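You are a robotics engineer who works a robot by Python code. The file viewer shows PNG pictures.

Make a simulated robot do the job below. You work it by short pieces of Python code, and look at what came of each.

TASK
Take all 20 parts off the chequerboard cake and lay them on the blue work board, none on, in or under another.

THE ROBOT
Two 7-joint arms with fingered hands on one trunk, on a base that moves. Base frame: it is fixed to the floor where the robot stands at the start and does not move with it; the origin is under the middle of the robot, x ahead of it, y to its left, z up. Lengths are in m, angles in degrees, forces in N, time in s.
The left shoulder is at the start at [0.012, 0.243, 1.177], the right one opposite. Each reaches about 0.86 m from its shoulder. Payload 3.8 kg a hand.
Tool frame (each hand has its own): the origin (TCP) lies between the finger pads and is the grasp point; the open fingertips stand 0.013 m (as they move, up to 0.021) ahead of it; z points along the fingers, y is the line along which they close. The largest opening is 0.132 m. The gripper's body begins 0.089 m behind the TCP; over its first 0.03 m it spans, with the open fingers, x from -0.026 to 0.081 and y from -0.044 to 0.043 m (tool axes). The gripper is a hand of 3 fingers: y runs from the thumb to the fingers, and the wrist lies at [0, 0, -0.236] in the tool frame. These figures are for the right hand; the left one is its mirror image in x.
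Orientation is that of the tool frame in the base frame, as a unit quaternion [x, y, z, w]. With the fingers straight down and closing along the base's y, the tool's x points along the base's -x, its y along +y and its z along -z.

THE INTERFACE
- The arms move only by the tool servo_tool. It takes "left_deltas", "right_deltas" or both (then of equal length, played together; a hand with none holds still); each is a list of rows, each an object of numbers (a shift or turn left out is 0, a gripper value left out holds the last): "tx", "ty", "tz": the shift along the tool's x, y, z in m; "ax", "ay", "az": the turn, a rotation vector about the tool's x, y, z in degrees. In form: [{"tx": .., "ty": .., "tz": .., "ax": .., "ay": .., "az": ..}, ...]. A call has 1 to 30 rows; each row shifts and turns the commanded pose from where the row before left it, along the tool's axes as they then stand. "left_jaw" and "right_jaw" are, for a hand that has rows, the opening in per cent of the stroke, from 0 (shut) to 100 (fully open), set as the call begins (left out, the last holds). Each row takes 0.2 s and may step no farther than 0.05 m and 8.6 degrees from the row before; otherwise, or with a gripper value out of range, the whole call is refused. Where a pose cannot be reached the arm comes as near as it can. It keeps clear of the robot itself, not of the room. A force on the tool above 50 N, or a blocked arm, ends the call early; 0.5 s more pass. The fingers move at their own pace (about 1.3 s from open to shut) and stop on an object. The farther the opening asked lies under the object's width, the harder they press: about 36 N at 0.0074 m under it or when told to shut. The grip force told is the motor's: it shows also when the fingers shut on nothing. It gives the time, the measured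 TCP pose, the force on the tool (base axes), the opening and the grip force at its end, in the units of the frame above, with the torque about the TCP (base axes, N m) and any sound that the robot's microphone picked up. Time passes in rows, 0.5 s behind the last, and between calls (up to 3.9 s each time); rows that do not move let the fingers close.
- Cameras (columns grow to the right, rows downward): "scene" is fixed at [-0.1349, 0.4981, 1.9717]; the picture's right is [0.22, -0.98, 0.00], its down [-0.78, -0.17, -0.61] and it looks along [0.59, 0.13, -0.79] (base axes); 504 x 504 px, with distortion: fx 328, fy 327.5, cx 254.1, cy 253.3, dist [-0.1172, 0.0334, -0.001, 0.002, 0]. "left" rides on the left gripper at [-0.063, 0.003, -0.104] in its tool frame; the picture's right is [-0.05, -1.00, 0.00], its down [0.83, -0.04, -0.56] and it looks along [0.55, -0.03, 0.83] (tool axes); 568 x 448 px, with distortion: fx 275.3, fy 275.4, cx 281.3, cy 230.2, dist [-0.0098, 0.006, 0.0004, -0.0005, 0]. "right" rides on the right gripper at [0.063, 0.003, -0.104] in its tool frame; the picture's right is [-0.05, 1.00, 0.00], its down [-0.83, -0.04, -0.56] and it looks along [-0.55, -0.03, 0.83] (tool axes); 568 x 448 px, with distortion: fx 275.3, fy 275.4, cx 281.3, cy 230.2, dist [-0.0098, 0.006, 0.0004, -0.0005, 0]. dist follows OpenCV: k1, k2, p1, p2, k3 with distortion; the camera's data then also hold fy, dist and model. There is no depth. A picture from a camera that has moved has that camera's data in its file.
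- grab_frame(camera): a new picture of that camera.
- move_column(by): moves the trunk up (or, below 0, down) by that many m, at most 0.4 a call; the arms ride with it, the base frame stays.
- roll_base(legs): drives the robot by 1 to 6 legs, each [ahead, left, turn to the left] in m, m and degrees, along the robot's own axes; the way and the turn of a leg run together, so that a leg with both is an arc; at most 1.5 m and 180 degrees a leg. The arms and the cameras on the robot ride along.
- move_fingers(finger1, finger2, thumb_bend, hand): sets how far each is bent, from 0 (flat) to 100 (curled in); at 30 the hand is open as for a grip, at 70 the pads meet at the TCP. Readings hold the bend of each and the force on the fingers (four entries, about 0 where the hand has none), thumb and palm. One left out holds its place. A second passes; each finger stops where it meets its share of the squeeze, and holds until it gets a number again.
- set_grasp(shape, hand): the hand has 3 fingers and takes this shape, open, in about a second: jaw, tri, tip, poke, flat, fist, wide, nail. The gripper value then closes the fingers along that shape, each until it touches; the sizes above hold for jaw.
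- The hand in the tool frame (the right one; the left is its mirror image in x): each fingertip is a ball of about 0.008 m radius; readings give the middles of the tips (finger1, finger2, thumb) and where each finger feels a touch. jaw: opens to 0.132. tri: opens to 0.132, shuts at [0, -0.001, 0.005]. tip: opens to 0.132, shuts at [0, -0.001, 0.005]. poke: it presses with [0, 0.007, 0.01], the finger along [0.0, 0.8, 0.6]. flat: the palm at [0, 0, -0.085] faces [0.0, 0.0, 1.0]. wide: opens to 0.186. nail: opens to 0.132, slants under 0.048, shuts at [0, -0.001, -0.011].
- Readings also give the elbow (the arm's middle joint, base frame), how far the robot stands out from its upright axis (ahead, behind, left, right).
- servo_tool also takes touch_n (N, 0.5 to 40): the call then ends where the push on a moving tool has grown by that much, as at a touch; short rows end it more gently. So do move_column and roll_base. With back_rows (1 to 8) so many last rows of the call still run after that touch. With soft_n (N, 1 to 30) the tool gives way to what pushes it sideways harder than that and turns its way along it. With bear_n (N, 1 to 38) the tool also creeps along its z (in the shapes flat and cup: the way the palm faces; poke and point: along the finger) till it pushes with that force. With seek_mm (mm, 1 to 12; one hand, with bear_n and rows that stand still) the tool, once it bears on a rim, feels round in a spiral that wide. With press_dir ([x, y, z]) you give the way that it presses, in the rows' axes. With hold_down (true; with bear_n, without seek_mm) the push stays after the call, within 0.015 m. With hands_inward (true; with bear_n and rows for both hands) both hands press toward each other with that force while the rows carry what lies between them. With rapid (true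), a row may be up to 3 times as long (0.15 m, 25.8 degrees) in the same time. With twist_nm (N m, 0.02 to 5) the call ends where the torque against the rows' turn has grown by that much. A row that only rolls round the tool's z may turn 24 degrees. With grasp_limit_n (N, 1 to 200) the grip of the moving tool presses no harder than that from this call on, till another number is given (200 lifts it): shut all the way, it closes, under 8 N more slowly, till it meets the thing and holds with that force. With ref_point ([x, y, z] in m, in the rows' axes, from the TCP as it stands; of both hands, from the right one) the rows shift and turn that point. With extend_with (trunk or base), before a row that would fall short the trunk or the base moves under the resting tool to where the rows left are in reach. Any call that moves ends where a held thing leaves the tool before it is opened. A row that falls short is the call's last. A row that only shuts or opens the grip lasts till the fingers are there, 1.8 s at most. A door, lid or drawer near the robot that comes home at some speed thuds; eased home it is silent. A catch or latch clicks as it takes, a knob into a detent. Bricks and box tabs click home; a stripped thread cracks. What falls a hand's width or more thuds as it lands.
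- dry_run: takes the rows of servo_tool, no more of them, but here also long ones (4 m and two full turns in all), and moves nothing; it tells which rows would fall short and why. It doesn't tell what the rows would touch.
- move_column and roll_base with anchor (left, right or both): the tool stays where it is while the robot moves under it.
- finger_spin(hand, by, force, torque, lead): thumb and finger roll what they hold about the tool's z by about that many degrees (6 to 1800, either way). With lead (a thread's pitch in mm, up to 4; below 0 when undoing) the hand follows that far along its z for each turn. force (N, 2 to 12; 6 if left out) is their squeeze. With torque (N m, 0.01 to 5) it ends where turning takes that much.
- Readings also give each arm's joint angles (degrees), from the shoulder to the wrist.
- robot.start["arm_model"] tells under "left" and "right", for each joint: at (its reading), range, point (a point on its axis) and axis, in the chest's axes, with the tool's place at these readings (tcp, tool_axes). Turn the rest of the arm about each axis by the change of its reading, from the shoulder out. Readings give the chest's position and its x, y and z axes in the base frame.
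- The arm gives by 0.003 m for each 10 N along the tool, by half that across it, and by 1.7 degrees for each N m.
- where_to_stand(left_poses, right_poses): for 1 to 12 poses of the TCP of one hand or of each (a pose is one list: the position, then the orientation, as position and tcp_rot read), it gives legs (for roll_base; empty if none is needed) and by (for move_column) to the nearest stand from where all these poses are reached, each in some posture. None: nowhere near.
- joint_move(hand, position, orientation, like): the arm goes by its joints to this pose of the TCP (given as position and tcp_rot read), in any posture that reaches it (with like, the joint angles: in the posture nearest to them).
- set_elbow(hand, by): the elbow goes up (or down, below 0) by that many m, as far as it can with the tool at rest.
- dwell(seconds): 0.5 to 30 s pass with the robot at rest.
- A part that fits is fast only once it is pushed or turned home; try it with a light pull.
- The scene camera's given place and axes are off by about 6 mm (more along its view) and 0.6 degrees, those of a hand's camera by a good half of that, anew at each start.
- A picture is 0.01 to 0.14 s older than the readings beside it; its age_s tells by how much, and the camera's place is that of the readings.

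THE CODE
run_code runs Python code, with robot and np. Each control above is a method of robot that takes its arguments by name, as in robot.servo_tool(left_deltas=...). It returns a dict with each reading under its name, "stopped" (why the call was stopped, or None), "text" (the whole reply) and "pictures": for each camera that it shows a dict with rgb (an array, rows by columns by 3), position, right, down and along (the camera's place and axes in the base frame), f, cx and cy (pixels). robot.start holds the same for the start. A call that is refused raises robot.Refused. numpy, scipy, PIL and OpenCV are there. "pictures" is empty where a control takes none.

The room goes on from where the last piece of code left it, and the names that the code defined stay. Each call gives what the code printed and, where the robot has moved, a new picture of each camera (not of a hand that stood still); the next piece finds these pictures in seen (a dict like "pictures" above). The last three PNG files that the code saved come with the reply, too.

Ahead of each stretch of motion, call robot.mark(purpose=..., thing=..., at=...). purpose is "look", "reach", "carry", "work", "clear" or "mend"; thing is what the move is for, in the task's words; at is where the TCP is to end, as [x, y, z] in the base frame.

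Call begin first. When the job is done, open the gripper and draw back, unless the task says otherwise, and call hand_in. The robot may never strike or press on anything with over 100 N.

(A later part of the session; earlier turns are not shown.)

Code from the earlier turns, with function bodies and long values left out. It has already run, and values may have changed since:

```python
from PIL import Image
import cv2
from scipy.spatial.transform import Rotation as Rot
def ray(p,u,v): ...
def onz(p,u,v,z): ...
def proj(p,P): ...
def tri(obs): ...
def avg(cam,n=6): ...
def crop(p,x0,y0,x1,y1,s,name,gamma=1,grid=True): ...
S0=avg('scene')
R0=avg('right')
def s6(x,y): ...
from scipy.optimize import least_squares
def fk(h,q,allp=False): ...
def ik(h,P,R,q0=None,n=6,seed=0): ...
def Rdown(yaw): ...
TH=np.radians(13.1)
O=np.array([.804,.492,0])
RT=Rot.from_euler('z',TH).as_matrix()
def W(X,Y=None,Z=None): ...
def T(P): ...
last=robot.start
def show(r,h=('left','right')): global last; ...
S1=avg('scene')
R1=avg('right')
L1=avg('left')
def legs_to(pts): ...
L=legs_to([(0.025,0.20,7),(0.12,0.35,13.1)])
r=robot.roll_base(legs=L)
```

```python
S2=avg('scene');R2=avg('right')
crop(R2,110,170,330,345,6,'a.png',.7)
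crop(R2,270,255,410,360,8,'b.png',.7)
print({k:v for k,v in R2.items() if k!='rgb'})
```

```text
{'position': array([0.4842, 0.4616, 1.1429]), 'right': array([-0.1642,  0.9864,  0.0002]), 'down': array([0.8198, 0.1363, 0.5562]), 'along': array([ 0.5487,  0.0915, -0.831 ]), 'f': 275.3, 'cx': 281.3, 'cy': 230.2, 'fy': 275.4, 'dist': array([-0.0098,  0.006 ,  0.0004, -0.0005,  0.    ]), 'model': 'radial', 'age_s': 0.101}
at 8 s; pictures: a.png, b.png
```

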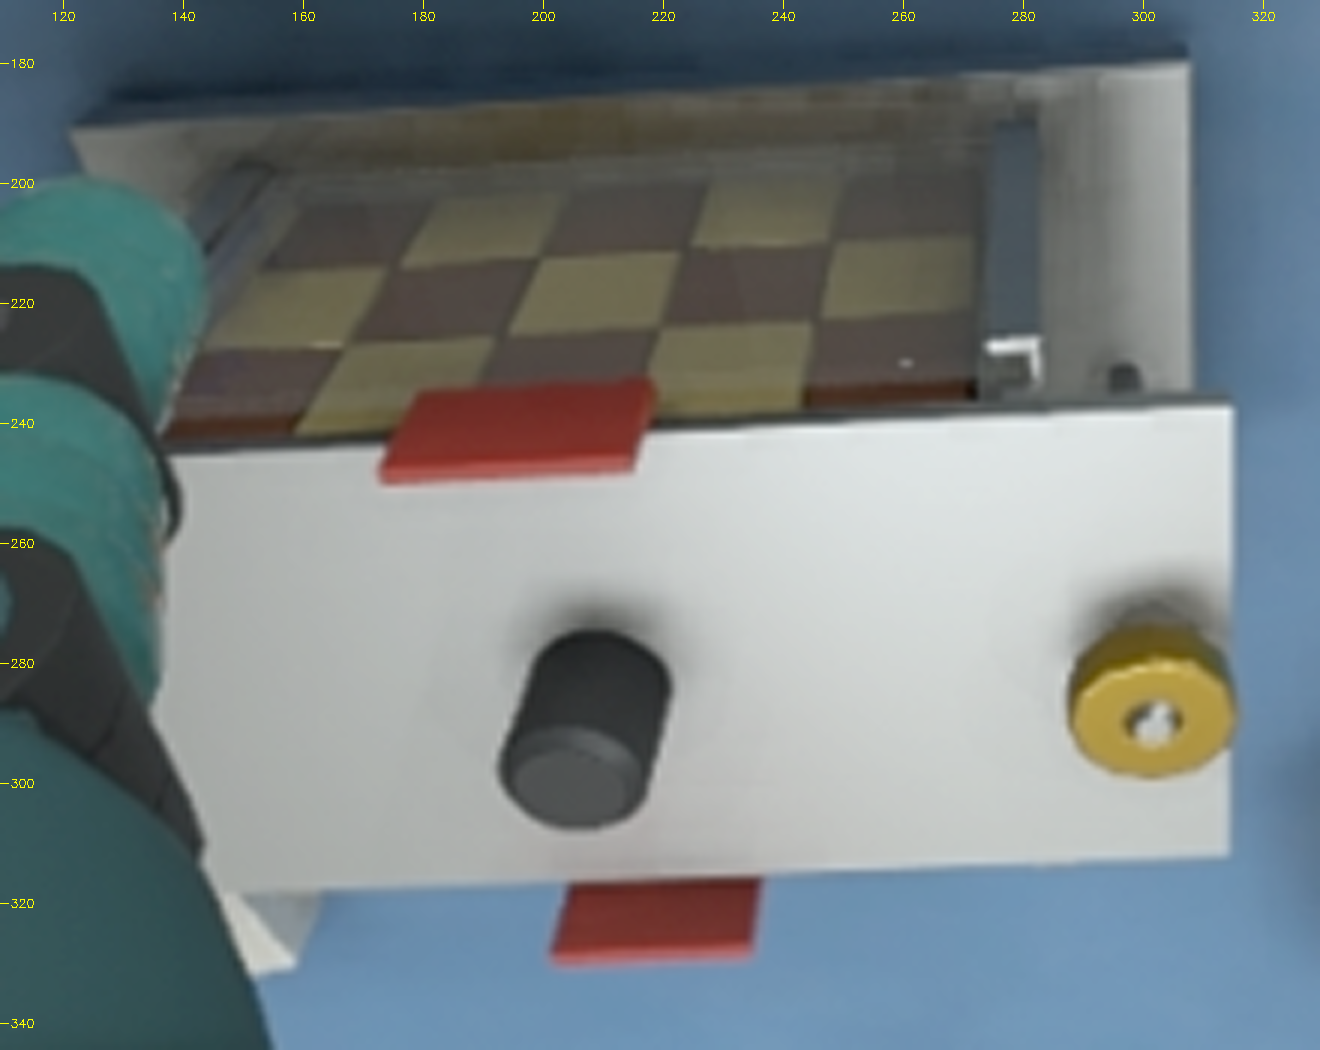

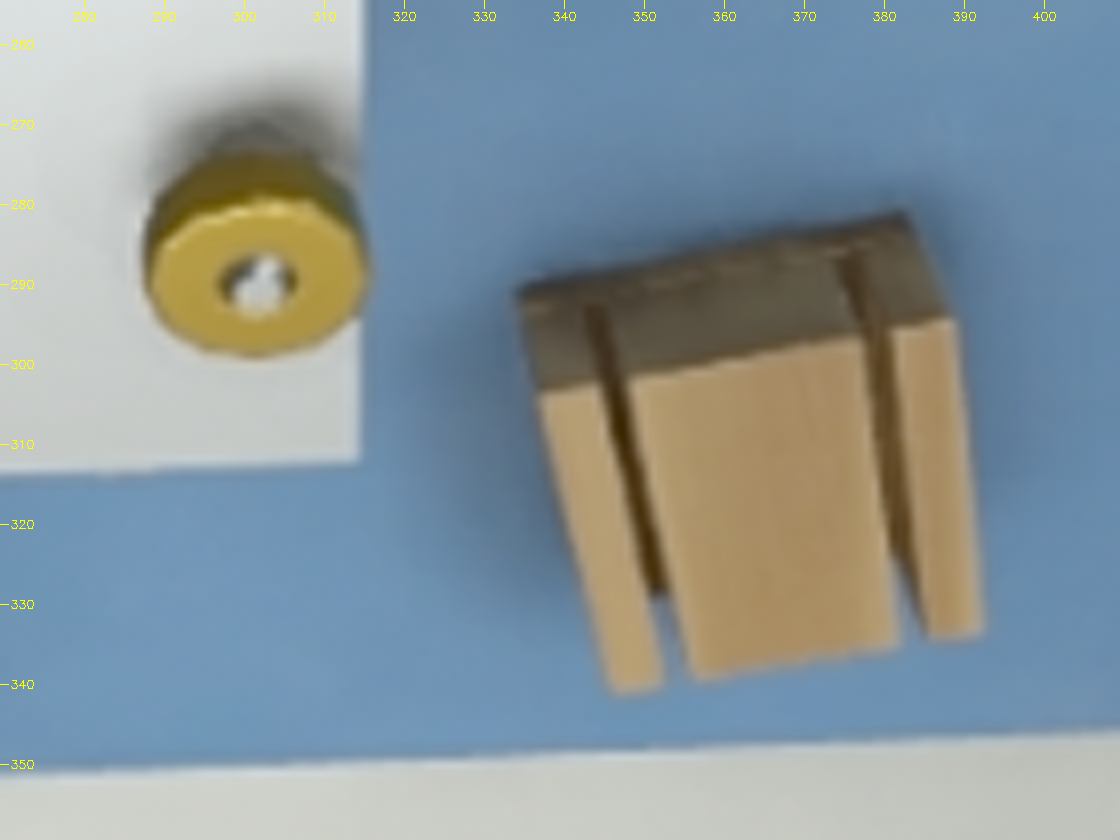

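```python
def px(x0,y0,s): return lambda x,y:(x0+x/s-.5,y0+y/s-.5)
a=px(110,170,6);b=px(300,200,4);s=px(275,225,12);c=px(270,255,8);s2=px(240,210,14)
F={
'knobtop':[(R2,*a(575,785)),(R1,*b(997,595)),(S1,*s(497,287))],
'tabF_R':[(R2,*a(381,476)),(R1,*b(949,448)),(S1,*s(574,447))],
'tabB_L':[(R2,*a(754,954)),(R1,*b(981,663)),(S1,*s(412,168))],
'baseFR':[(R2,*a(70,128)),(R1,*b(452,230)),(S1,*s(803,640))],
'nutL':[(R2,*a(1152,720)),(S1,*s(201,303))],
'lidFL':[(R2,*a(1233,406)),(S1,*s(166,461))],
'lidBL':[(R2,*a(1229,856)),(S1,*s(144,208))],
'baseFL':[(R2,*a(1190,62)),(S1,*s(146,648))],
'rackFRtop':[(R2,*c(540,395)),(S0,*s2(495,420))],
'rackFLtop':[(R2,*c(956,318)),(S0,*s2(245,465))],
'rackBLtop':[(R2,*c(985,635)),(S0,*s2(172,240))],
'rackBRtop':[(R2,*c(612,696)),(S0,*s2(415,197))],
'boardFR':[(R0,290,280.5),(R1,240,264.5),(S0,*s6(1266,699))],
}
for k,v in F.items():
    X,e=tri(v);print(k,T(X),np.array(e))
    if len(v)==3: X,e=tri(v[:2]);print('   hand only',T(X),np.array(e))
```

```text
knobtop [-0.1066 -0.0437  0.9472] [0.0051 0.0026 0.0071]
   hand only [-0.1087 -0.0479  0.95  ] [0.0001 0.0001]
tabF_R [-0.166  -0.0634  0.9368] [0.0054 0.0026 0.0072]
   hand only [-0.1679 -0.0679  0.9395] [0.0001 0.0001]
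tabB_L [-0.0444 -0.024   0.9357] [0.0054 0.0026 0.0075]
   hand only [-0.0475 -0.0285  0.9391] [0. 0.]
baseFR [-0.1805 -0.1589  0.8339] [0.0052 0.003  0.0074]
   hand only [-0.1836 -0.1627  0.8356] [0.0001 0.0001]
nutL [-0.0855  0.0544  0.9143] [0.0044 0.0044]
lidFL [-0.1322  0.0702  0.882 ] [0.0003 0.0003]
lidBL [-0.0407  0.0701  0.9109] [0.0045 0.0045]
baseFL [-0.1717  0.0711  0.8184] [0.0052 0.0052]
rackFRtop [0.0345 0.1131 0.8353] [0.0029 0.0029]
rackFLtop [0.0181 0.1945 0.8341] [0.0029 0.0029]
rackBLtop [0.1132 0.2156 0.8383] [0.0049 0.0049]
rackBRtop [0.1272 0.1341 0.8416] [0.0042 0.0042]
boardFR [-0.196  -0.4204  0.7945] [0.0023 0.0044 0.0044]
   hand only [-0.2174 -0.4144  0.8211] [0.0004 0.0004]
at 8 s; pictures: none, as the robot has not moved
```

```python
P=W(-.485,.04,0);L=legs_to([(P[0],P[1],13.1)]);print(L)
robot.mark(purpose='reach',thing='chequerboard cake',at=list(W(-.045,.075,1.04)))
r=robot.roll_base(legs=L);show(r);print(r['robot x, y, heading'])
```

```text
[[0.21006694055931116, 0.037423128408716436, 0.5999999999999996]]
t 10.2 stopped None
left T [-0.1514  0.5607  1.1605] F [-0.5, -0.2, -0.1] tq [0.01, 0.03, -0.02] gap 0.1316 gf 0.0 q [16.3, 115.7, 6.0, 90.8, -63.8, 102.3, -81.8]
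right T [-0.0507  0.0821  1.0393] F [-0.2, 0.0, 0.5] tq [0.01, -0.03, -0.02] gap 0.1321 gf 0.0 q [103.5, 28.9, -69.5, 85.1, 97.5, -95.3, -11.5]
[0.3177, 0.4221, 13.0]
at 10 s; pictures: scene, right, left
```

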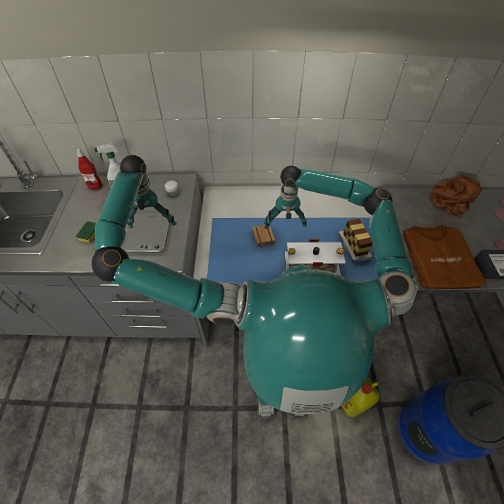

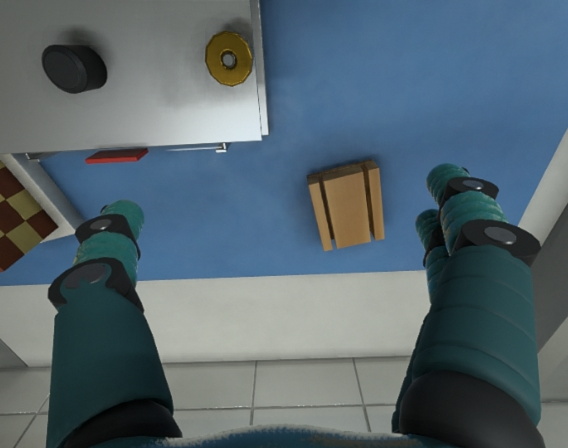

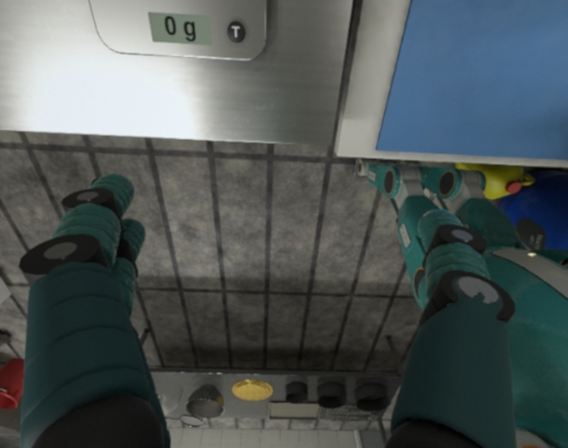

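```python
S3=avg('scene');R3=avg('right');L3=avg('left')
crop(R3,0,0,150,180,7,'a.png',.7)
crop(R3,150,0,400,260,4,'b.png',.7)
print({k:v for k,v in R3.items() if k!='rgb'})
```

```text
{'position': array([0.6737, 0.5497, 1.1417]), 'right': array([-0.1768,  0.9843, -0.0001]), 'down': array([0.8198, 0.1474, 0.5533]), 'along': array([ 0.5447,  0.0977, -0.8329]), 'f': 275.3, 'cx': 281.3, 'cy': 230.2, 'fy': 275.4, 'dist': array([-0.0098,  0.006 ,  0.0004, -0.0005,  0.    ]), 'model': 'radial', 'age_s': 0.099}
at 10 s; pictures: a.png, b.png
```

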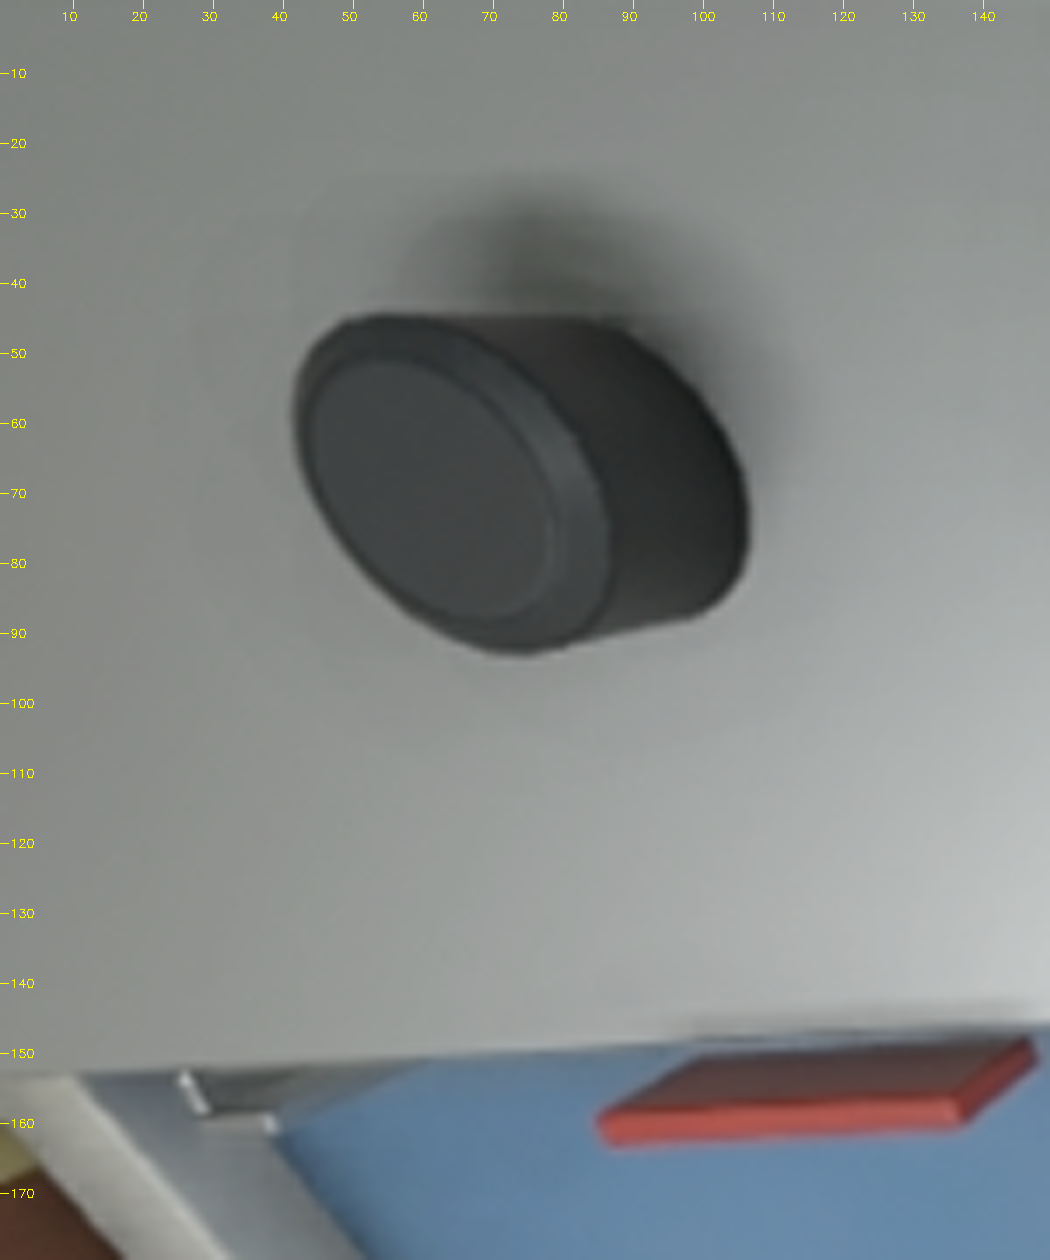

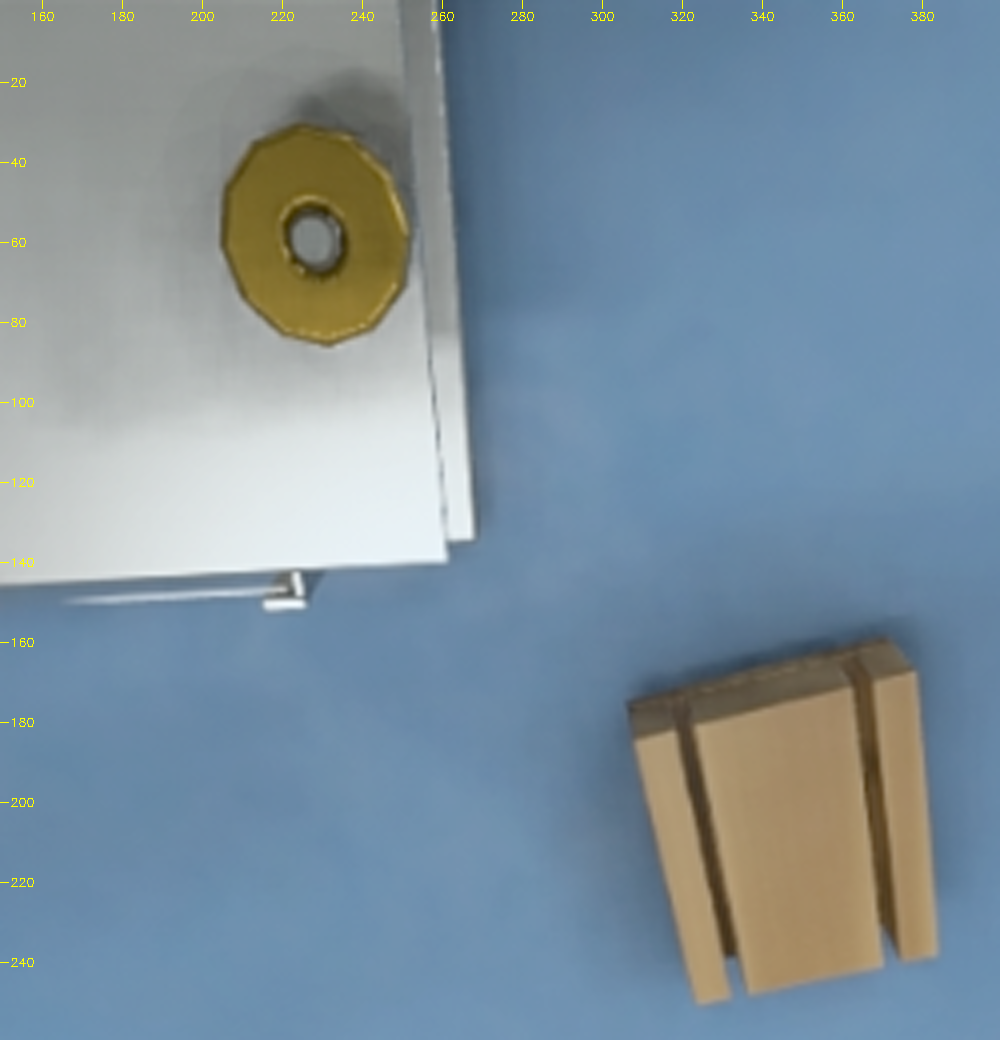

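```python
d=px(0,0,7);e_=px(150,0,4)
F={
'knobtop':[(R2,*a(575,785)),(R3,*d(431,489)),(R1,*b(997,595))],
'tabB_L':[(R2,*a(754,954)),(R3,*d(960,1112)),(R1,*b(981,663))],
'tabB_R':[(R2,*a(552,961)),(R3,*d(605,1130))],
'nutL':[(R2,*a(1152,718)),(R3,*e_(315,236))],
'lidBL':[(R2,*a(1229,856)),(R3,*e_(448,561))],
'rackFRtop':[(R2,*c(540,395)),(R3,*e_(635,740))],
'rackFLtop':[(R2,*c(956,318)),(R3,*e_(917,670))],
'rackBLtop':[(R2,*c(985,635)),(R3,*e_(938,955))],
'rackBRtop':[(R2,*c(612,696)),(R3,*e_(697,1004))],
'rackFRbot':[(R2,*c(515,290)),(R3,*e_(626,704))],
'rackFLbot':[(R2,*c(906,212)),(R3,*e_(888,638))],
}
for k,v in F.items():
    X,e=tri(v);print(k,T(X),np.array(e))
```

```text
knobtop [-0.1094 -0.0478  0.9502] [0.0003 0.0006 0.0005]
tabB_L [-0.0487 -0.0281  0.9392] [0.0007 0.0016 0.001 ]
tabB_R [-0.0499 -0.0667  0.9399] [0.0011 0.0011]
nutL [-0.1098  0.0515  0.9412] [0.0011 0.0011]
lidBL [-0.0551  0.0663  0.9263] [0.0011 0.0011]
rackFRtop [0.0174 0.1087 0.8529] [0.0009 0.0009]
rackFLtop [-0.0003  0.1852  0.8545] [0.0009 0.0009]
rackBLtop [0.0946 0.2051 0.8561] [0.0008 0.0008]
rackBRtop [0.1111 0.1288 0.8555] [0.0013 0.0013]
rackFRbot [0.0181 0.1083 0.8248] [0.0009 0.0009]
rackFLbot [0.001  0.1852 0.8252] [0.0012 0.0012]
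at 10 s; pictures: none, as the robot has not moved
```

```python
from scipy.spatial.transform import Slerp
def RD(yaw,tiltY=0,tiltX=0):
    # orientation in base frame from table-frame yaw of tool y; then tilt about table Y / X
    return RT@Rot.from_euler('x',tiltX,degrees=True).as_matrix()@Rot.from_euler('y',tiltY,degrees=True).as_matrix()@Rdown(yaw)
def cur(h): return np.array(last[h+'_position']),Rot.from_quat(last[h+'_tcp_rot']).as_matrix()
def dense(P0,R0,wps,blend=0.04):
    Ps=[P0]+[W(w[0]) for w in wps];Rs=[R0]
    for w in wps: Rs.append(Rs[-1] if len(w)<2 or w[1] is None else w[1])
    n=len(Ps);L=[max(np.linalg.norm(Ps[i+1]-Ps[i]),1e-6) for i in range(n-1)]
    sl=Slerp(np.arange(n),Rot.from_matrix(np.array(Rs)))
    lin=lambda u:(lambda i:Ps[i]+(Ps[i+1]-Ps[i])*(u-i))(min(int(u),n-2))
    us=np.linspace(0,n-1,200*(n-1)+1);out=np.array([lin(u) for u in us])
    for k in range(1,n-1):
        b=wps[k-1][2] if len(wps[k-1])>2 else blend
        if b<=0: continue
        f0=min(b/L[k-1],.5 if k>1 else .9);f1=min(b/L[k],.5 if k<n-2 else .9)
        A=lin(k-f0);B=lin(k+f1);m=(us>=k-f0)&(us<=k+f1)
        t=np.where(us[m]<k,.5*(us[m]-k+f0)/f0,.5+.5*(us[m]-k)/f1)[:,None]
        out[m]=(1-t)**2*A+2*t*(1-t)*Ps[k]+t**2*B
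    return out,sl(us)
def cost(D,v,w):
    P,R=D;dp=np.linalg.norm(np.diff(P,axis=0),axis=1);da=np.degrees((R[:-1].inv()*R[1:]).magnitude())
    return np.r_[0,np.cumsum(np.maximum(np.maximum(dp/v,da/w),1e-9))]
def prof(n):
    wts=np.ones(n)
    if n>=5: wts[0]=.35;wts[1]=.75;wts[-1]=.3;wts[-2]=.7
    elif n>=3: wts[0]=.6;wts[-1]=.5
    return np.r_[0,np.cumsum(wts)],wts.sum()
def nrows(c):
    n=1
    while prof(n)[1]<c[-1]: n+=1
    return n
def torows(Ps,Rs):
    rows=[]
    for i in range(len(Ps)-1):
        t=Rs[i].T@(Ps[i+1]-Ps[i]);a=np.degrees(Rot.from_matrix(Rs[i].T@Rs[i+1]).as_rotvec())
        rows.append(dict(zip(['tx','ty','tz','ax','ay','az'],[float(x) for x in np.r_[t,a]])))
    return rows
def sample(D,c,n):
    s,tot=prof(n);idx=np.interp(s/tot*c[-1],c,np.arange(len(c)))
    P=np.stack([np.interp(idx,np.arange(len(c)),D[0][:,k]) for k in range(3)],1)
    R=Slerp(np.arange(len(c)),D[1])(np.clip(idx,0,len(c)-1)).as_matrix()
    return P,R
def plan(left=None,right=None,v=.04,w=7.5,blend=.04,nmin=1):
    Ds={h:dense(*cur(h),wp,blend) for h,wp in (('left',left),('right',right)) if wp}
    cs={h:cost(D,v,w) for h,D in Ds.items()};n=max([nrows(c) for c in cs.values()]+[nmin])
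    return {h+'_deltas':torows(*sample(Ds[h],cs[h],n)) for h in Ds}
def go(left=None,right=None,v=.04,w=7.5,blend=.04,nmin=1,hold=0,quiet=False,**kw):
    global last
    pl=plan(left,right,v,w,blend,nmin)
    for k in pl: pl[k]+= [{'tx':0.}]*hold
    n=len(next(iter(pl.values())));assert n<=30,n
    r=robot.servo_tool(**pl,**kw);last=r
    if not quiet or r['stopped']: show(r,[k[:-7] for k in pl])
    extra(r)
    return r
def extra(r):
    for ln in r['text'].split('\n'):
        if not ln.startswith(('left_','right_','time','trunk travel','robot x','stands out','chest')): print('  >',ln)
def dry(left=None,right=None,**kw):
    pl=plan(left,right,**kw);print('rows',len(next(iter(pl.values()))));print(robot.dry_run(**pl)['text'])
CX,CY=-.1095,-.0475
dry(left=[((CX,CY+.099+.04,1.03),RD(180))],right=[((CX,CY-.099,1.01),RD(180))])
```

```text
rows 15
left hand would fall short: row 11, 12, 13, 14, 15 (row 11: joint 2 at its end (1 is at the shoulder); short by 0.021 m and 4.0 degrees; the last pose is in reach with the trunk moved by -0.15 m; with extend_with the robot looks for a place from which the rows are in reach)
left fingertips at the last pose, as now bent (base frame): [[0.601, 0.551, 1.025], [0.606, 0.528, 1.025], [0.749, 0.573, 1.026]]
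right fingertips at the last pose, as now bent (base frame): [[0.66, 0.296, 1.006], [0.655, 0.32, 1.006], [0.803, 0.342, 1.007]]
at 10 s; pictures: scene
```

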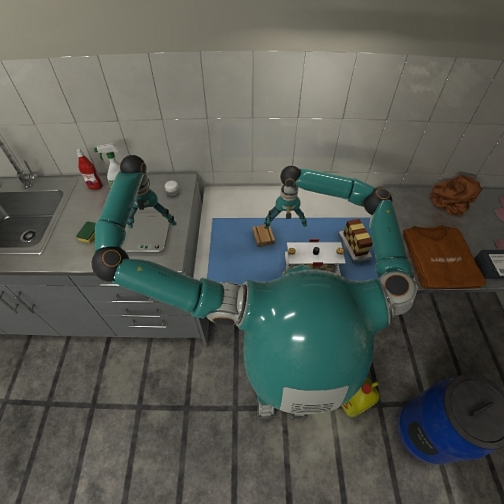

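```python
def chest(): return np.array(last['chest position']),np.array(last['chest axes']).T
def ikT(h,P,R,q0=None,n=3):
    cp,cr=chest();return ik(h,cr.T@(W(P)-cp),cr.T@R,last[h+'_joint angles'] if q0 is None else q0,n)
def fkT(h,q):
    cp,cr=chest();P,R,pts=fk(h,q,True);return T(cr@P+cp),RT.T@cr@R,T(pts@cr.T+cp)
for q0 in ([70,50,-70,115,-110,85,85],[90,45,-85,115,-95,75,85]):
    e,q=ikT('left',(CX,CY+.099+.03,1.02),RD(180),q0);print(e,q.round())
    qa=np.array(last['left_joint angles'])
    for t in np.linspace(0,1,7):
        P,R,pts=fkT('left',qa+(q-qa)*t);print(P,R[:,2].round(2),'elbow',pts[3],'wrist',pts[5])
e,q=ikT('right',(CX,CY-.099,1.0),RD(180));print(q.round(),fkT('right',q)[2])
```

```text
0.0005979853721272782 [ 98.  43. -68. 110. -82.  93.  88.]
[-0.1511  0.561   1.1619] [-0.  0. -1.] elbow [-0.4398  0.5753  1.3225] wrist [-0.1509  0.5607  1.3983]
[-0.1308  0.534   1.1019] [ 0.01 -0.14 -0.99] elbow [-0.4208  0.5963  1.2618] wrist [-0.1325  0.5681  1.3358]
[-0.0974  0.4663  1.0543] [-0.02 -0.25 -0.97] elbow [-0.3746  0.5956  1.2101] wrist [-0.093   0.5261  1.2829]
[-0.0684  0.3691  1.0282] [-0.07 -0.3  -0.95] elbow [-0.3107  0.5712  1.1786] wrist [-0.0528  0.4395  1.2534]
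[-0.0593  0.2599  1.0212] [-0.1  -0.26 -0.96] elbow [-0.2428  0.5239  1.1734] wrist [-0.0348  0.3224  1.2479]
[-0.0755  0.1585  1.0223] [-0.09 -0.16 -0.98] elbow [-0.1855  0.4572  1.1943] wrist [-0.0536  0.1956  1.2548]
[-0.1095  0.0815  1.02  ] [-0. -0. -1.] elbow [-0.1508  0.377   1.2351] wrist [-0.1095  0.0815  1.2564]
0.0001619428931381415 [107.  45. -80. 110. -76.  84.  86.]
[-0.1511  0.561   1.1619] [-0.  0. -1.] elbow [-0.4398  0.5753  1.3225] wrist [-0.1509  0.5607  1.3983]
[-0.126   0.5303  1.1029] [ 0.02 -0.16 -0.99] elbow [-0.4207  0.5957  1.2641] wrist [-0.1319  0.5676  1.3363]
[-0.0886  0.4563  1.0579] [ 0.01 -0.28 -0.96] elbow [-0.3727  0.5945  1.2166] wrist [-0.0906  0.5225  1.2848]
[-0.0595  0.3526  1.0354] [-0.04 -0.33 -0.94] elbow [-0.3071  0.5694  1.1922] wrist [-0.05    0.4315  1.258 ]
[-0.0547  0.2406  1.03  ] [-0.09 -0.3  -0.95] elbow [-0.2396  0.5214  1.1969] wrist [-0.0343  0.3118  1.2545]
[-0.076   0.144   1.0284] [-0.09 -0.18 -0.98] elbow [-0.1861  0.4546  1.2292] wrist [-0.0559  0.1872  1.2599]
[-0.1095  0.0815  1.02  ] [-0.  0. -1.] elbow [-0.1593  0.3754  1.281 ] wrist [-0.1095  0.0815  1.2564]
[  74.   64.  -49.  121.   93. -102. -107.] [[-0.4804 -0.1287  1.1777]
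 [-0.459  -0.1934  1.1888]
 [-0.395  -0.2657  1.1823]
 [-0.2239 -0.4156  1.1734]
 [-0.1682 -0.3356  1.1945]
 [-0.1095 -0.1466  1.2364]
 [-0.1095 -0.1466  1.1815]]
at 10 s; pictures: none, as the robot has not moved
```

```python
robot.mark(purpose='reach',thing='right nut of the cake lid',at=list(W(CX,CY-.099,.985)))
r=robot.set_grasp(shape='tip',hand='right');last=r;print(r['right_fingertips'],r['right_bend'])
r=go(right=[((CX,CY-.09,1.02),RD(175)),((CX,CY-.099,.985),RD(180))],right_jaw=36)
print(r['right_fingertips'],r['right_bend'])
```

```text
[[0.0119, 0.0732, 0.0051], [-0.0124, 0.0741, 0.0048], [0.0001, -0.0749, 0.0041]] [30.0, 30.0, 30.0]
t 14.5 stopped None
right T [-0.1108 -0.1472  0.9836] F [0.3, 0.9, 0.0] tq [-0.05, 0.02, -0.02] gap 0.0459 gf 0.0 q [81.2, 67.7, -61.4, 122.0, 94.4, -92.6, -108.0]
  > right joints allow a turn about the tool's z of: [280.0, -60.0]
  > stops so far: 1
[[0.012, 0.0311, 0.0057], [-0.0117, 0.0306, 0.0048], [-0.0003, -0.0324, 0.004]] [56.0, 56.0, 56.0]
at 15 s; pictures: scene, right
```

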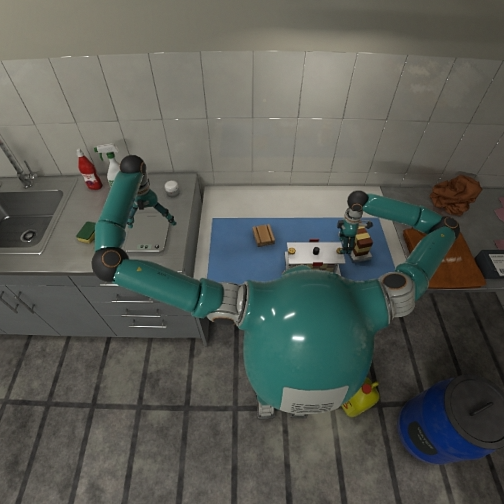

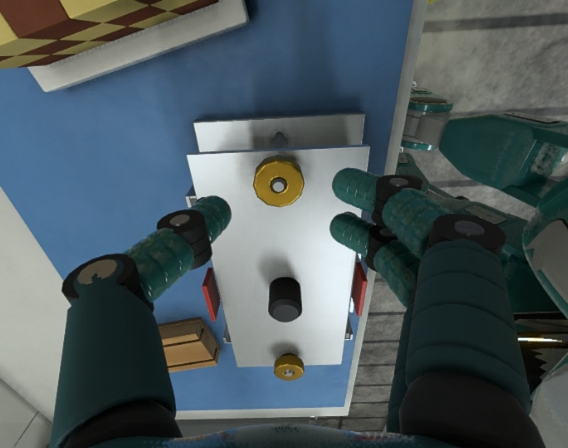

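```python
R4=avg('right')
crop(R4,175,100,385,250,6,'a.png',.7)
crop(R4,175,250,385,400,6,'b.png',.7)
print(robot.grab_frame(camera='right').keys())
```

```text
dict_keys(['stopped', 'text', 'taken', 'pictures'])
at 15 s; pictures: a.png, b.png
```

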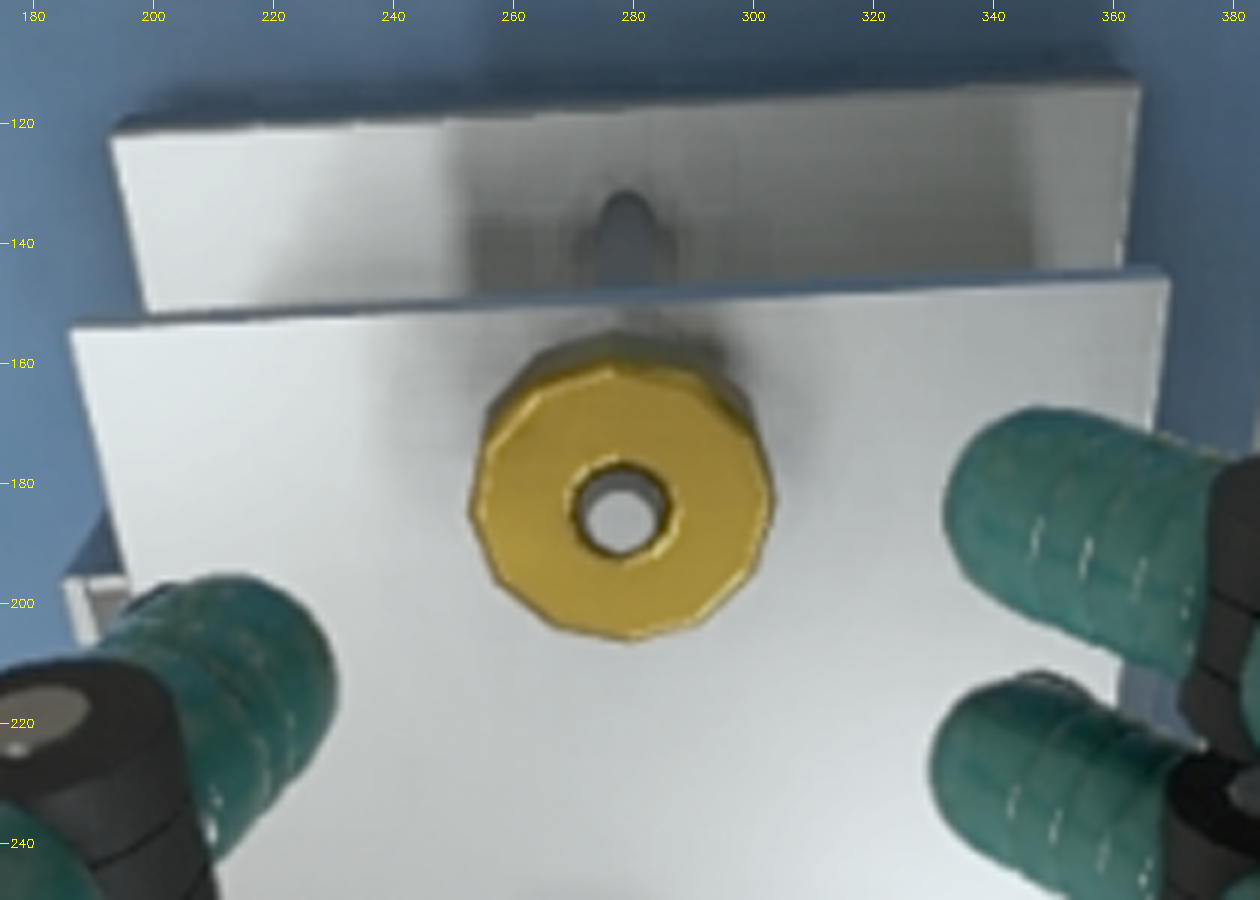

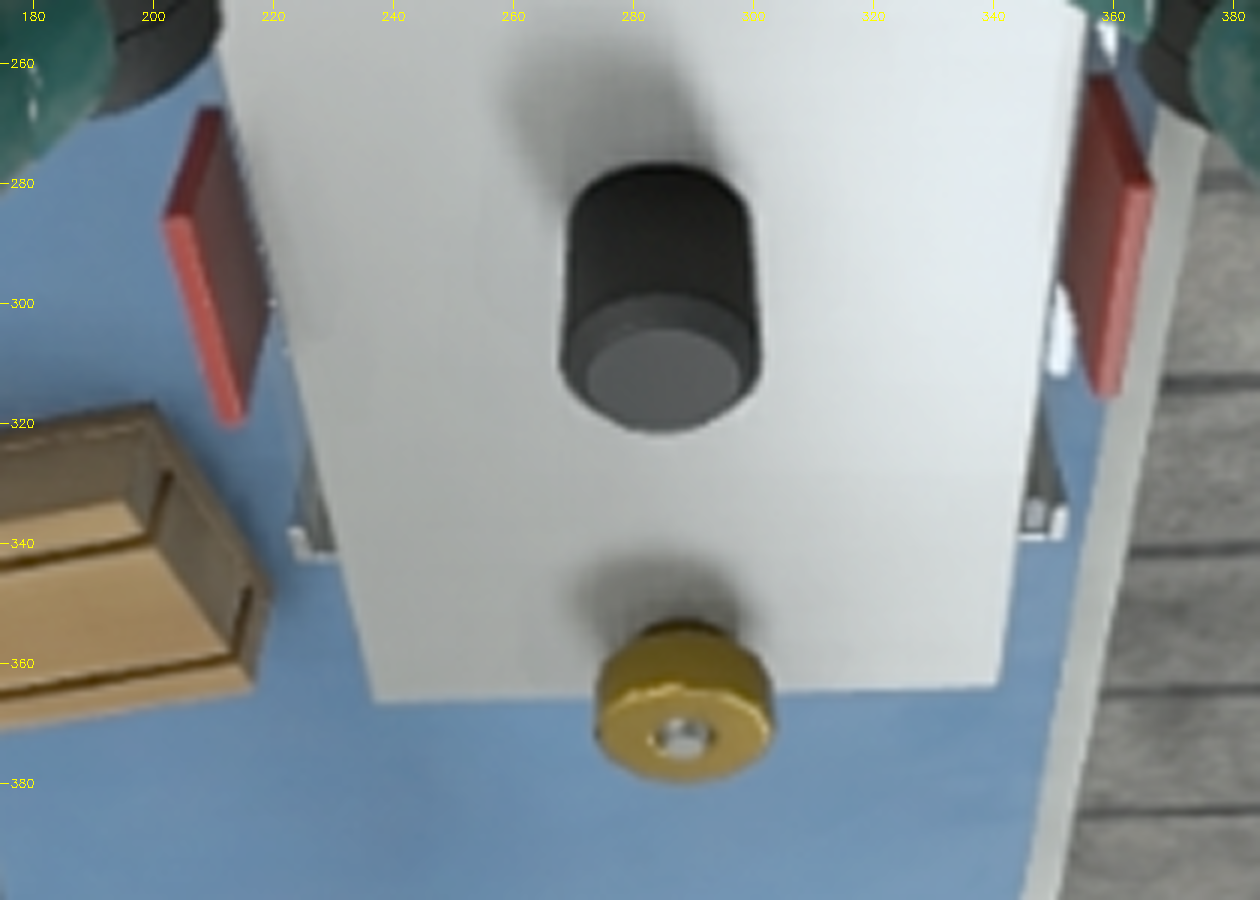

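```python
f=px(175,100,6);g=px(175,250,6)
F.update({
'knobtop':[(R2,*a(575,785)),(R3,*d(431,489)),(R1,*b(997,595)),(R4,*g(662,381))],
'tabB_L':[(R2,*a(754,954)),(R3,*d(960,1112)),(R1,*b(981,663)),(R4,*g(233,422))],
'tabB_R':[(R2,*a(552,961)),(R3,*d(605,1130)),(R4,*g(177,218))],
'tabF_R':[(R2,*a(381,476)),(R1,*b(949,448)),(R4,*g(1140,184))],
'tabF_L':[(R2,*a(634,465)),(R4,*g(1106,393))],
'nutL':[(R2,*a(1152,718)),(R3,*e_(315,236)),(R4,*g(684,734))],
'lidBL':[(R2,*a(1229,856)),(R3,*e_(448,561)),(R4,*g(373,702))],
'lidFL':[(R2,*a(1233,406)),(R4,*g(998,685))],
'baseFR':[(R2,*a(70,128)),(R1,*b(452,230)),(R4,*f(1139,87))],
'baseBR':[(R1,*b(443,487)),(R4,*f(110,137))],
})
F['rackFRtop'].append((R4,*g(127,501)));F['rackFLtop'].append((R4,*g(253,688)));F['rackFRbot'].append((R4,*g(153,403)))
def corr(p,c):
    M=np.stack([p['right'],p['down'],p['along']],1);q=dict(p)
    q['position']=np.array(p['position'])+M@c[:3];M=M@Rot.from_rotvec(c[3:]).as_matrix()
    q['right'],q['down'],q['along']=M.T;return q
names=list(F);X0=np.array([tri(F[k])[0] for k in names])
def res(x):
    c=x[:6];out=list(c[:3]/.003)+list(c[3:]/.006)
    for k,X in zip(names,x[6:].reshape(-1,3)):
        for p,u,v in F[k]: out+=list((proj(corr(p,c),X)[0]-[u,v])/.6)
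    return np.array(out)
sol=least_squares(res,np.r_[np.zeros(6),X0.ravel()],x_scale=.001);cR=sol.x[:6];print(cR,np.sqrt(np.mean(sol.fun**2)))
PT=dict(zip(names,sol.x[6:].reshape(-1,3)))
for k in names: print(k,T(PT[k]))
R4c=corr(R4,cR)
zn=PT['nutL'][2]
print('nutR',T(onz(R4c,*f(622,503),zn)),T(onz(R4,*f(622,503),zn)),np.linalg.norm(onz(R4c,*f(469,510),zn)-onz(R4c,*f(776,497),zn)))
print('lid',T(onz(R4c,*f(70,328),PT['lidBL'][2])),T(onz(R4c,*f(1169,280),PT['lidBL'][2])))
P,R=cur('right')
im=cv2.resize(R4['rgb'][140:280,180:390],None,fx=6,fy=6,interpolation=cv2.INTER_CUBIC)
for t in last['right_fingertips']:
  for pp,col in((R4,(255,0,0)),(R4c,(255,255,0))):
    C=P+R@t;sp=np.random.default_rng(0).normal(size=(3000,3));sp=C+.008*sp/np.linalg.norm(sp,axis=1)[:,None]
    uv=((proj(pp,sp)-[180,140]+.5)*6).astype(np.int32);cv2.polylines(im,[cv2.convexHull(uv)],True,col,1)
Image.fromarray(im).save('a.png')
```

```text
[-0.0017  0.0007  0.0003  0.0019  0.0057 -0.0034] 0.6345945342560099
knobtop [-0.1089 -0.0475  0.951 ]
tabB_L [-0.0492 -0.0274  0.9395]
tabB_R [-0.0492 -0.0664  0.9395]
nutL [-0.1093  0.0511  0.9405]
lidBL [-0.0544  0.0663  0.9248]
rackFRtop [0.0182 0.1095 0.8503]
rackFLtop [0.0019 0.1874 0.8497]
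rackBLtop [0.0947 0.2065 0.8552]
rackBRtop [0.1113 0.1301 0.8548]
rackFRbot [0.0185 0.1091 0.8228]
rackFLbot [0.0006 0.1861 0.8247]
tabF_R [-0.1679 -0.0671  0.94  ]
tabF_L [-0.1678 -0.0283  0.9399]
lidFL [-0.1632  0.0654  0.9256]
baseFR [-0.1831 -0.1613  0.8358]
baseBR [-0.0338 -0.1601  0.833 ]
nutR [-0.1085 -0.1462  0.9405] [-0.1095 -0.1466  0.9405] 0.029395245114247424
lid [-0.0542 -0.1605  0.9248] [-0.163  -0.1604  0.9248]
at 15 s; pictures: a.png
```

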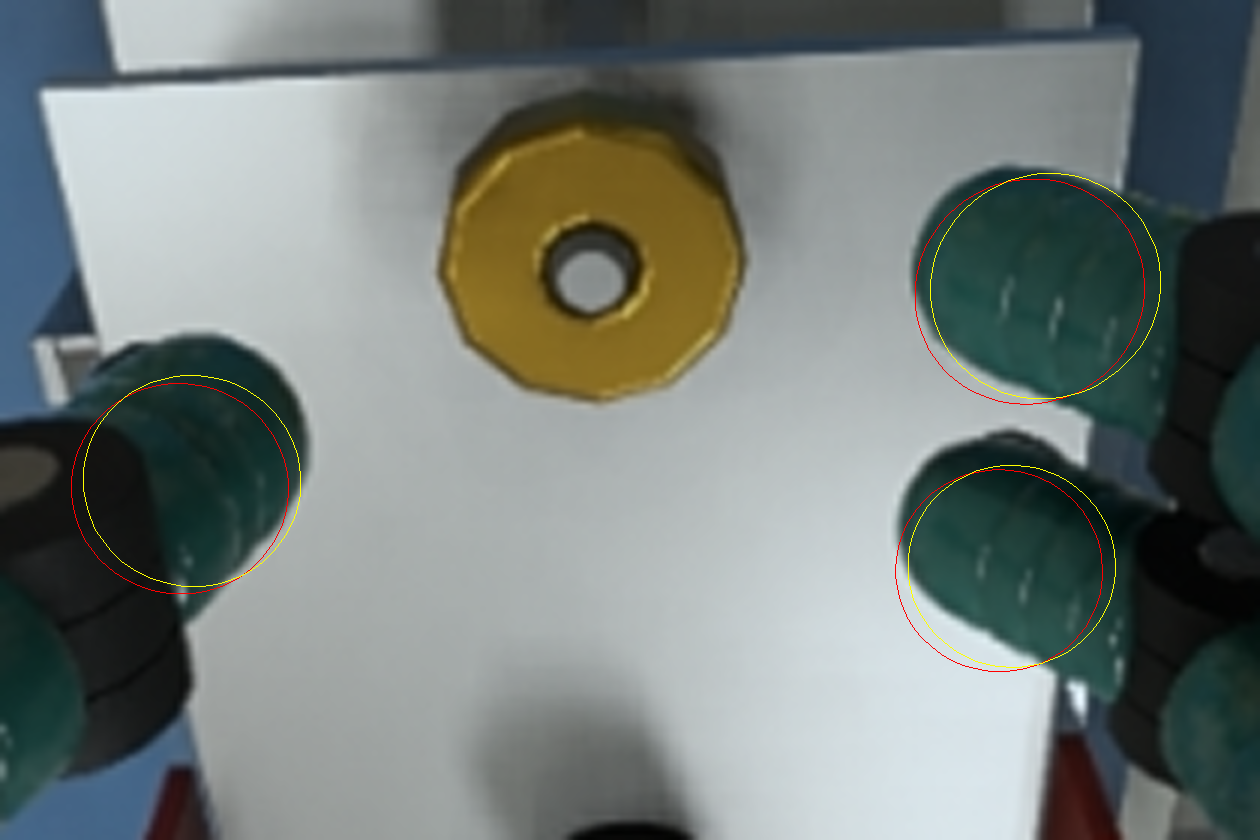

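```python
CX,CY=-.1087,-.0473
robot.mark(purpose='reach',thing='right nut of the cake lid',at=list(W(CX+.001,-.1462,.941)))
r=go(right=[((CX+.001,-.1462,.96),RD(180)),((CX+.001,-.1462,.941),RD(180))],v=.018,right_jaw=33)
R5=avg('right',3)
robot.mark(purpose='work',thing='right nut of the cake lid',at=list(W(CX+.001,-.1462,.945)))
r=robot.finger_spin(hand='right',by=-720,lead=-2,force=6);show(r,['right']);extra(r);print(r['right_fingertips'],r['right_finger forces'])
R6=avg('right',3)
crop(R5,200,130,380,290,5,'a.png',.7);crop(R6,200,130,380,290,5,'b.png',.7)
```

```text
t 15.7 stopped None
right T [-0.1049 -0.1457  0.9445] F [-2.1, -0.3, 12.5] tq [-0.04, 0.23, 0.0] gap 0.044 gf 0.0 q [76.8, 66.1, -63.7, 121.0, 88.7, -89.1, -108.9]
  > right joints allow a turn about the tool's z of: [280.0, -60.0]
  > stops so far: 1
t 72.4 stopped None
right T [-0.1075 -0.1452  0.9487] F [0.1, 0.1, -0.6] tq [-0.01, 0.01, -0.01] gap 0.0313 gf 0.1 q [68.3, 61.6, -51.1, 120.6, 86.3, -98.5, -108.7]
  > stops so far: 1
  > fingers rolled: -720.0
  > strokes: 5
[[0.0119, 0.0238, 0.0059], [-0.013, 0.0239, 0.0044], [0.0005, -0.0246, 0.0043]] [0.1, 0.0, 0.0, 0.1, 0.0, 0.0]
at 72 s; pictures: scene, right, a.png, b.png
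```

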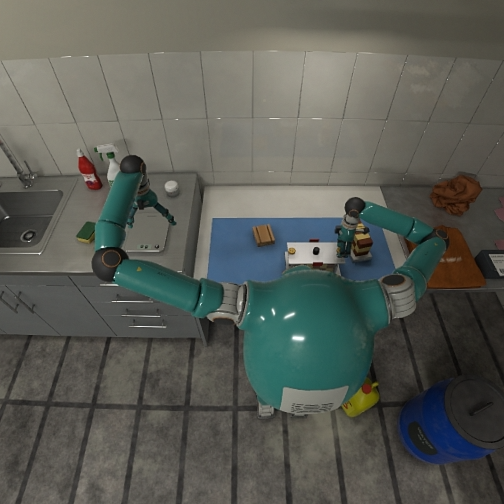

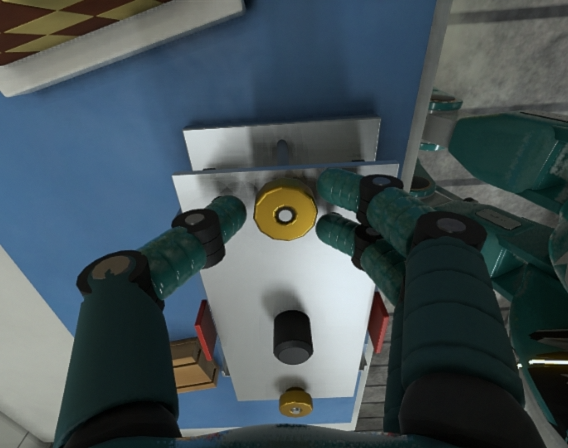

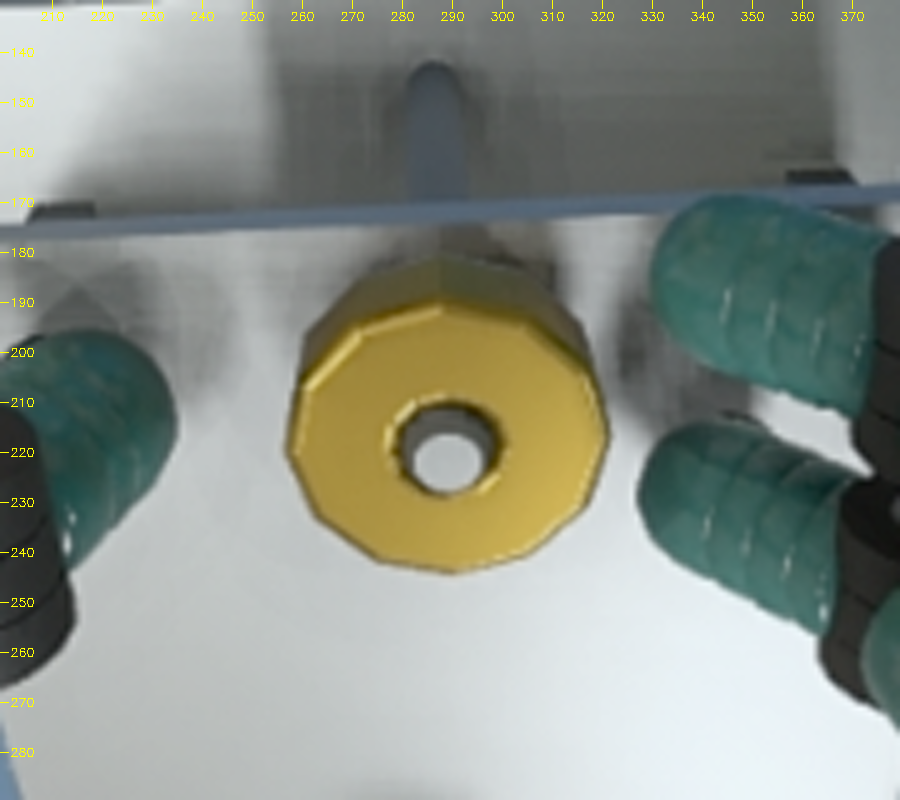

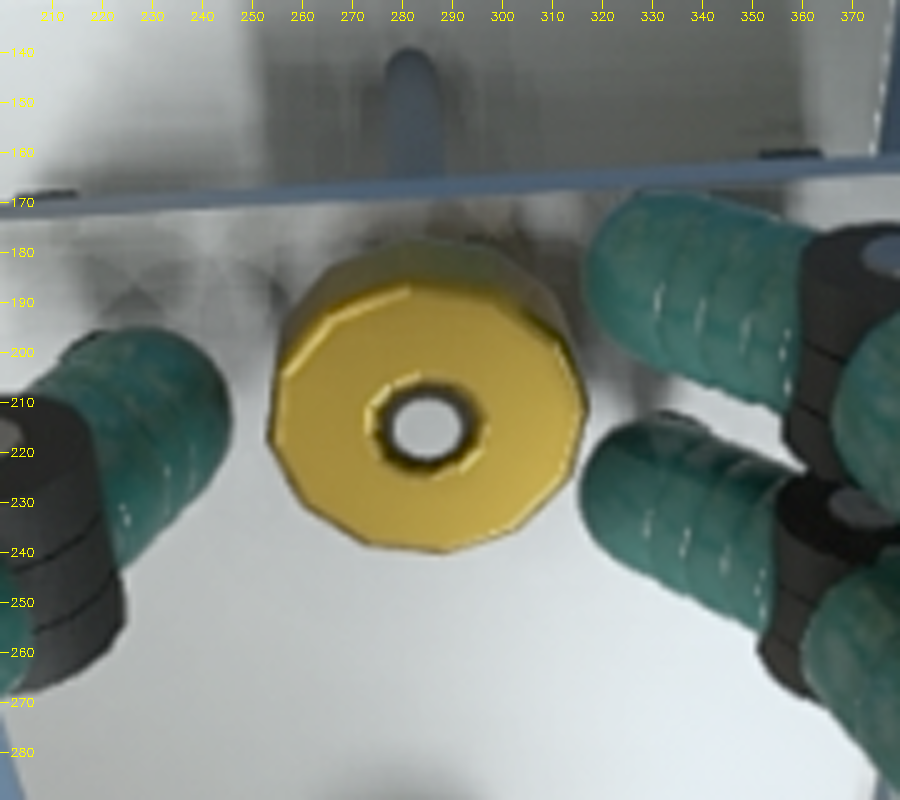

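```python
k5=px(200,130,5)
def zat(p,u,v,XY):
    o,dd=ray(p,u,v);o=T(o);dd=dd@RT;t=((np.array(XY)-o[:2])@dd[:2])/(dd[:2]@dd[:2]);return o+t*dd
for p,pts in ((R5,[(286,447),(609,432),(445,305),(452,575),(448,462)]),(R6,[(268,425),(589,412),(425,285),(432,553),(427,428)])):
    pc=corr(p,cR);cx=np.mean([k5(*q) for q in pts[:2]],0)
    print(zat(pc,*k5(*pts[4]),(-.1085,-.1462)))
    for z in (.940,.942,.944,.946):
        Q=[T(onz(pc,*k5(*q),z)) for q in pts[:4]];print(z,np.linalg.norm(Q[0]-Q[1]).round(4),(Q[2]+Q[3])/2)
print(r['text'])
```

```text
[-0.106  -0.1462  0.9467]
0.94 0.0294 [-0.1062 -0.1434  0.94  ]
0.942 0.0288 [-0.1062 -0.1446  0.942 ]
0.944 0.0283 [-0.1062 -0.1459  0.944 ]
0.946 0.0277 [-0.1061 -0.1471  0.946 ]
[-0.1073 -0.1462  0.9499]
0.94 0.0304 [-0.1075 -0.1403  0.94  ]
0.942 0.0299 [-0.1075 -0.1415  0.942 ]
0.944 0.0293 [-0.1075 -0.1427  0.944 ]
0.946 0.0288 [-0.1075 -0.1439  0.946 ]
time: 72.4
left_position: [0.5294, 1.0034, 1.1609]
left_tcp_rot: [-0.115, 0.993, 0.001, 0.0]
left_force: [0.0, -0.4, -0.8]
left_mean force: [-0.1, -0.08, 0.15]
left_torque: [0.01, 0.0, 0.01]
left_finger_gap: 0.1316
left_gripper_force: 0.1
left_shape: jaw
left_bend: [30.0, 30.0, 30.0]
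left_finger forces: [0.0, 0.0, 0.0, 0.1, 0.0, 0.1]
left_fingertips: [[-0.0115, 0.0742, 0.0051], [0.0114, 0.0742, 0.0055], [0.0, -0.075, 0.0042]]
left_joint angles: [16.9, 115.3, 5.9, 90.8, -64.1, 102.7, -81.7]
left_elbow: [0.2451, 0.9516, 1.3201]
right_position: [0.7322, 0.3262, 0.9487]
right_tcp_rot: [0.782, -0.623, -0.006, 0.003]
right_force: [0.1, 0.1, -0.6]
right_mean force: [0.06, 0.03, -0.49]
right_torque: [-0.01, 0.01, -0.01]
right_finger_gap: 0.0313
right_gripper_force: 0.1
right_shape: tip
right_bend: [60.0, 60.0, 60.0]
right_finger forces: [0.1, 0.0, 0.0, 0.1, 0.0, 0.0]
right_fingertips: [[0.0119, 0.0238, 0.0059], [-0.013, 0.0239, 0.0044], [0.0005, -0.0246, 0.0043]]
right_joint angles: [68.3, 61.6, -51.1, 120.6, 86.3, -98.5, -108.7]
right_elbow: [0.6764, 0.0343, 1.1408]
trunk travel left (down, up): [-0.476, 0.005]
robot x, y, heading: [0.318, 0.4223, 13.0]
stands out: [0.447, 0.28, 0.601, 0.53]
chest position: [0.305, 0.4227, 1.1793]
chest axes: [[0.9632, 0.2252, -0.1468], [-0.2277, 0.9737, 0.0], [0.143, 0.0334, 0.9892]]
stops so far: 1
fingers rolled: -720.0
strokes: 5
at 72 s; pictures: none, as the robot has not moved
```

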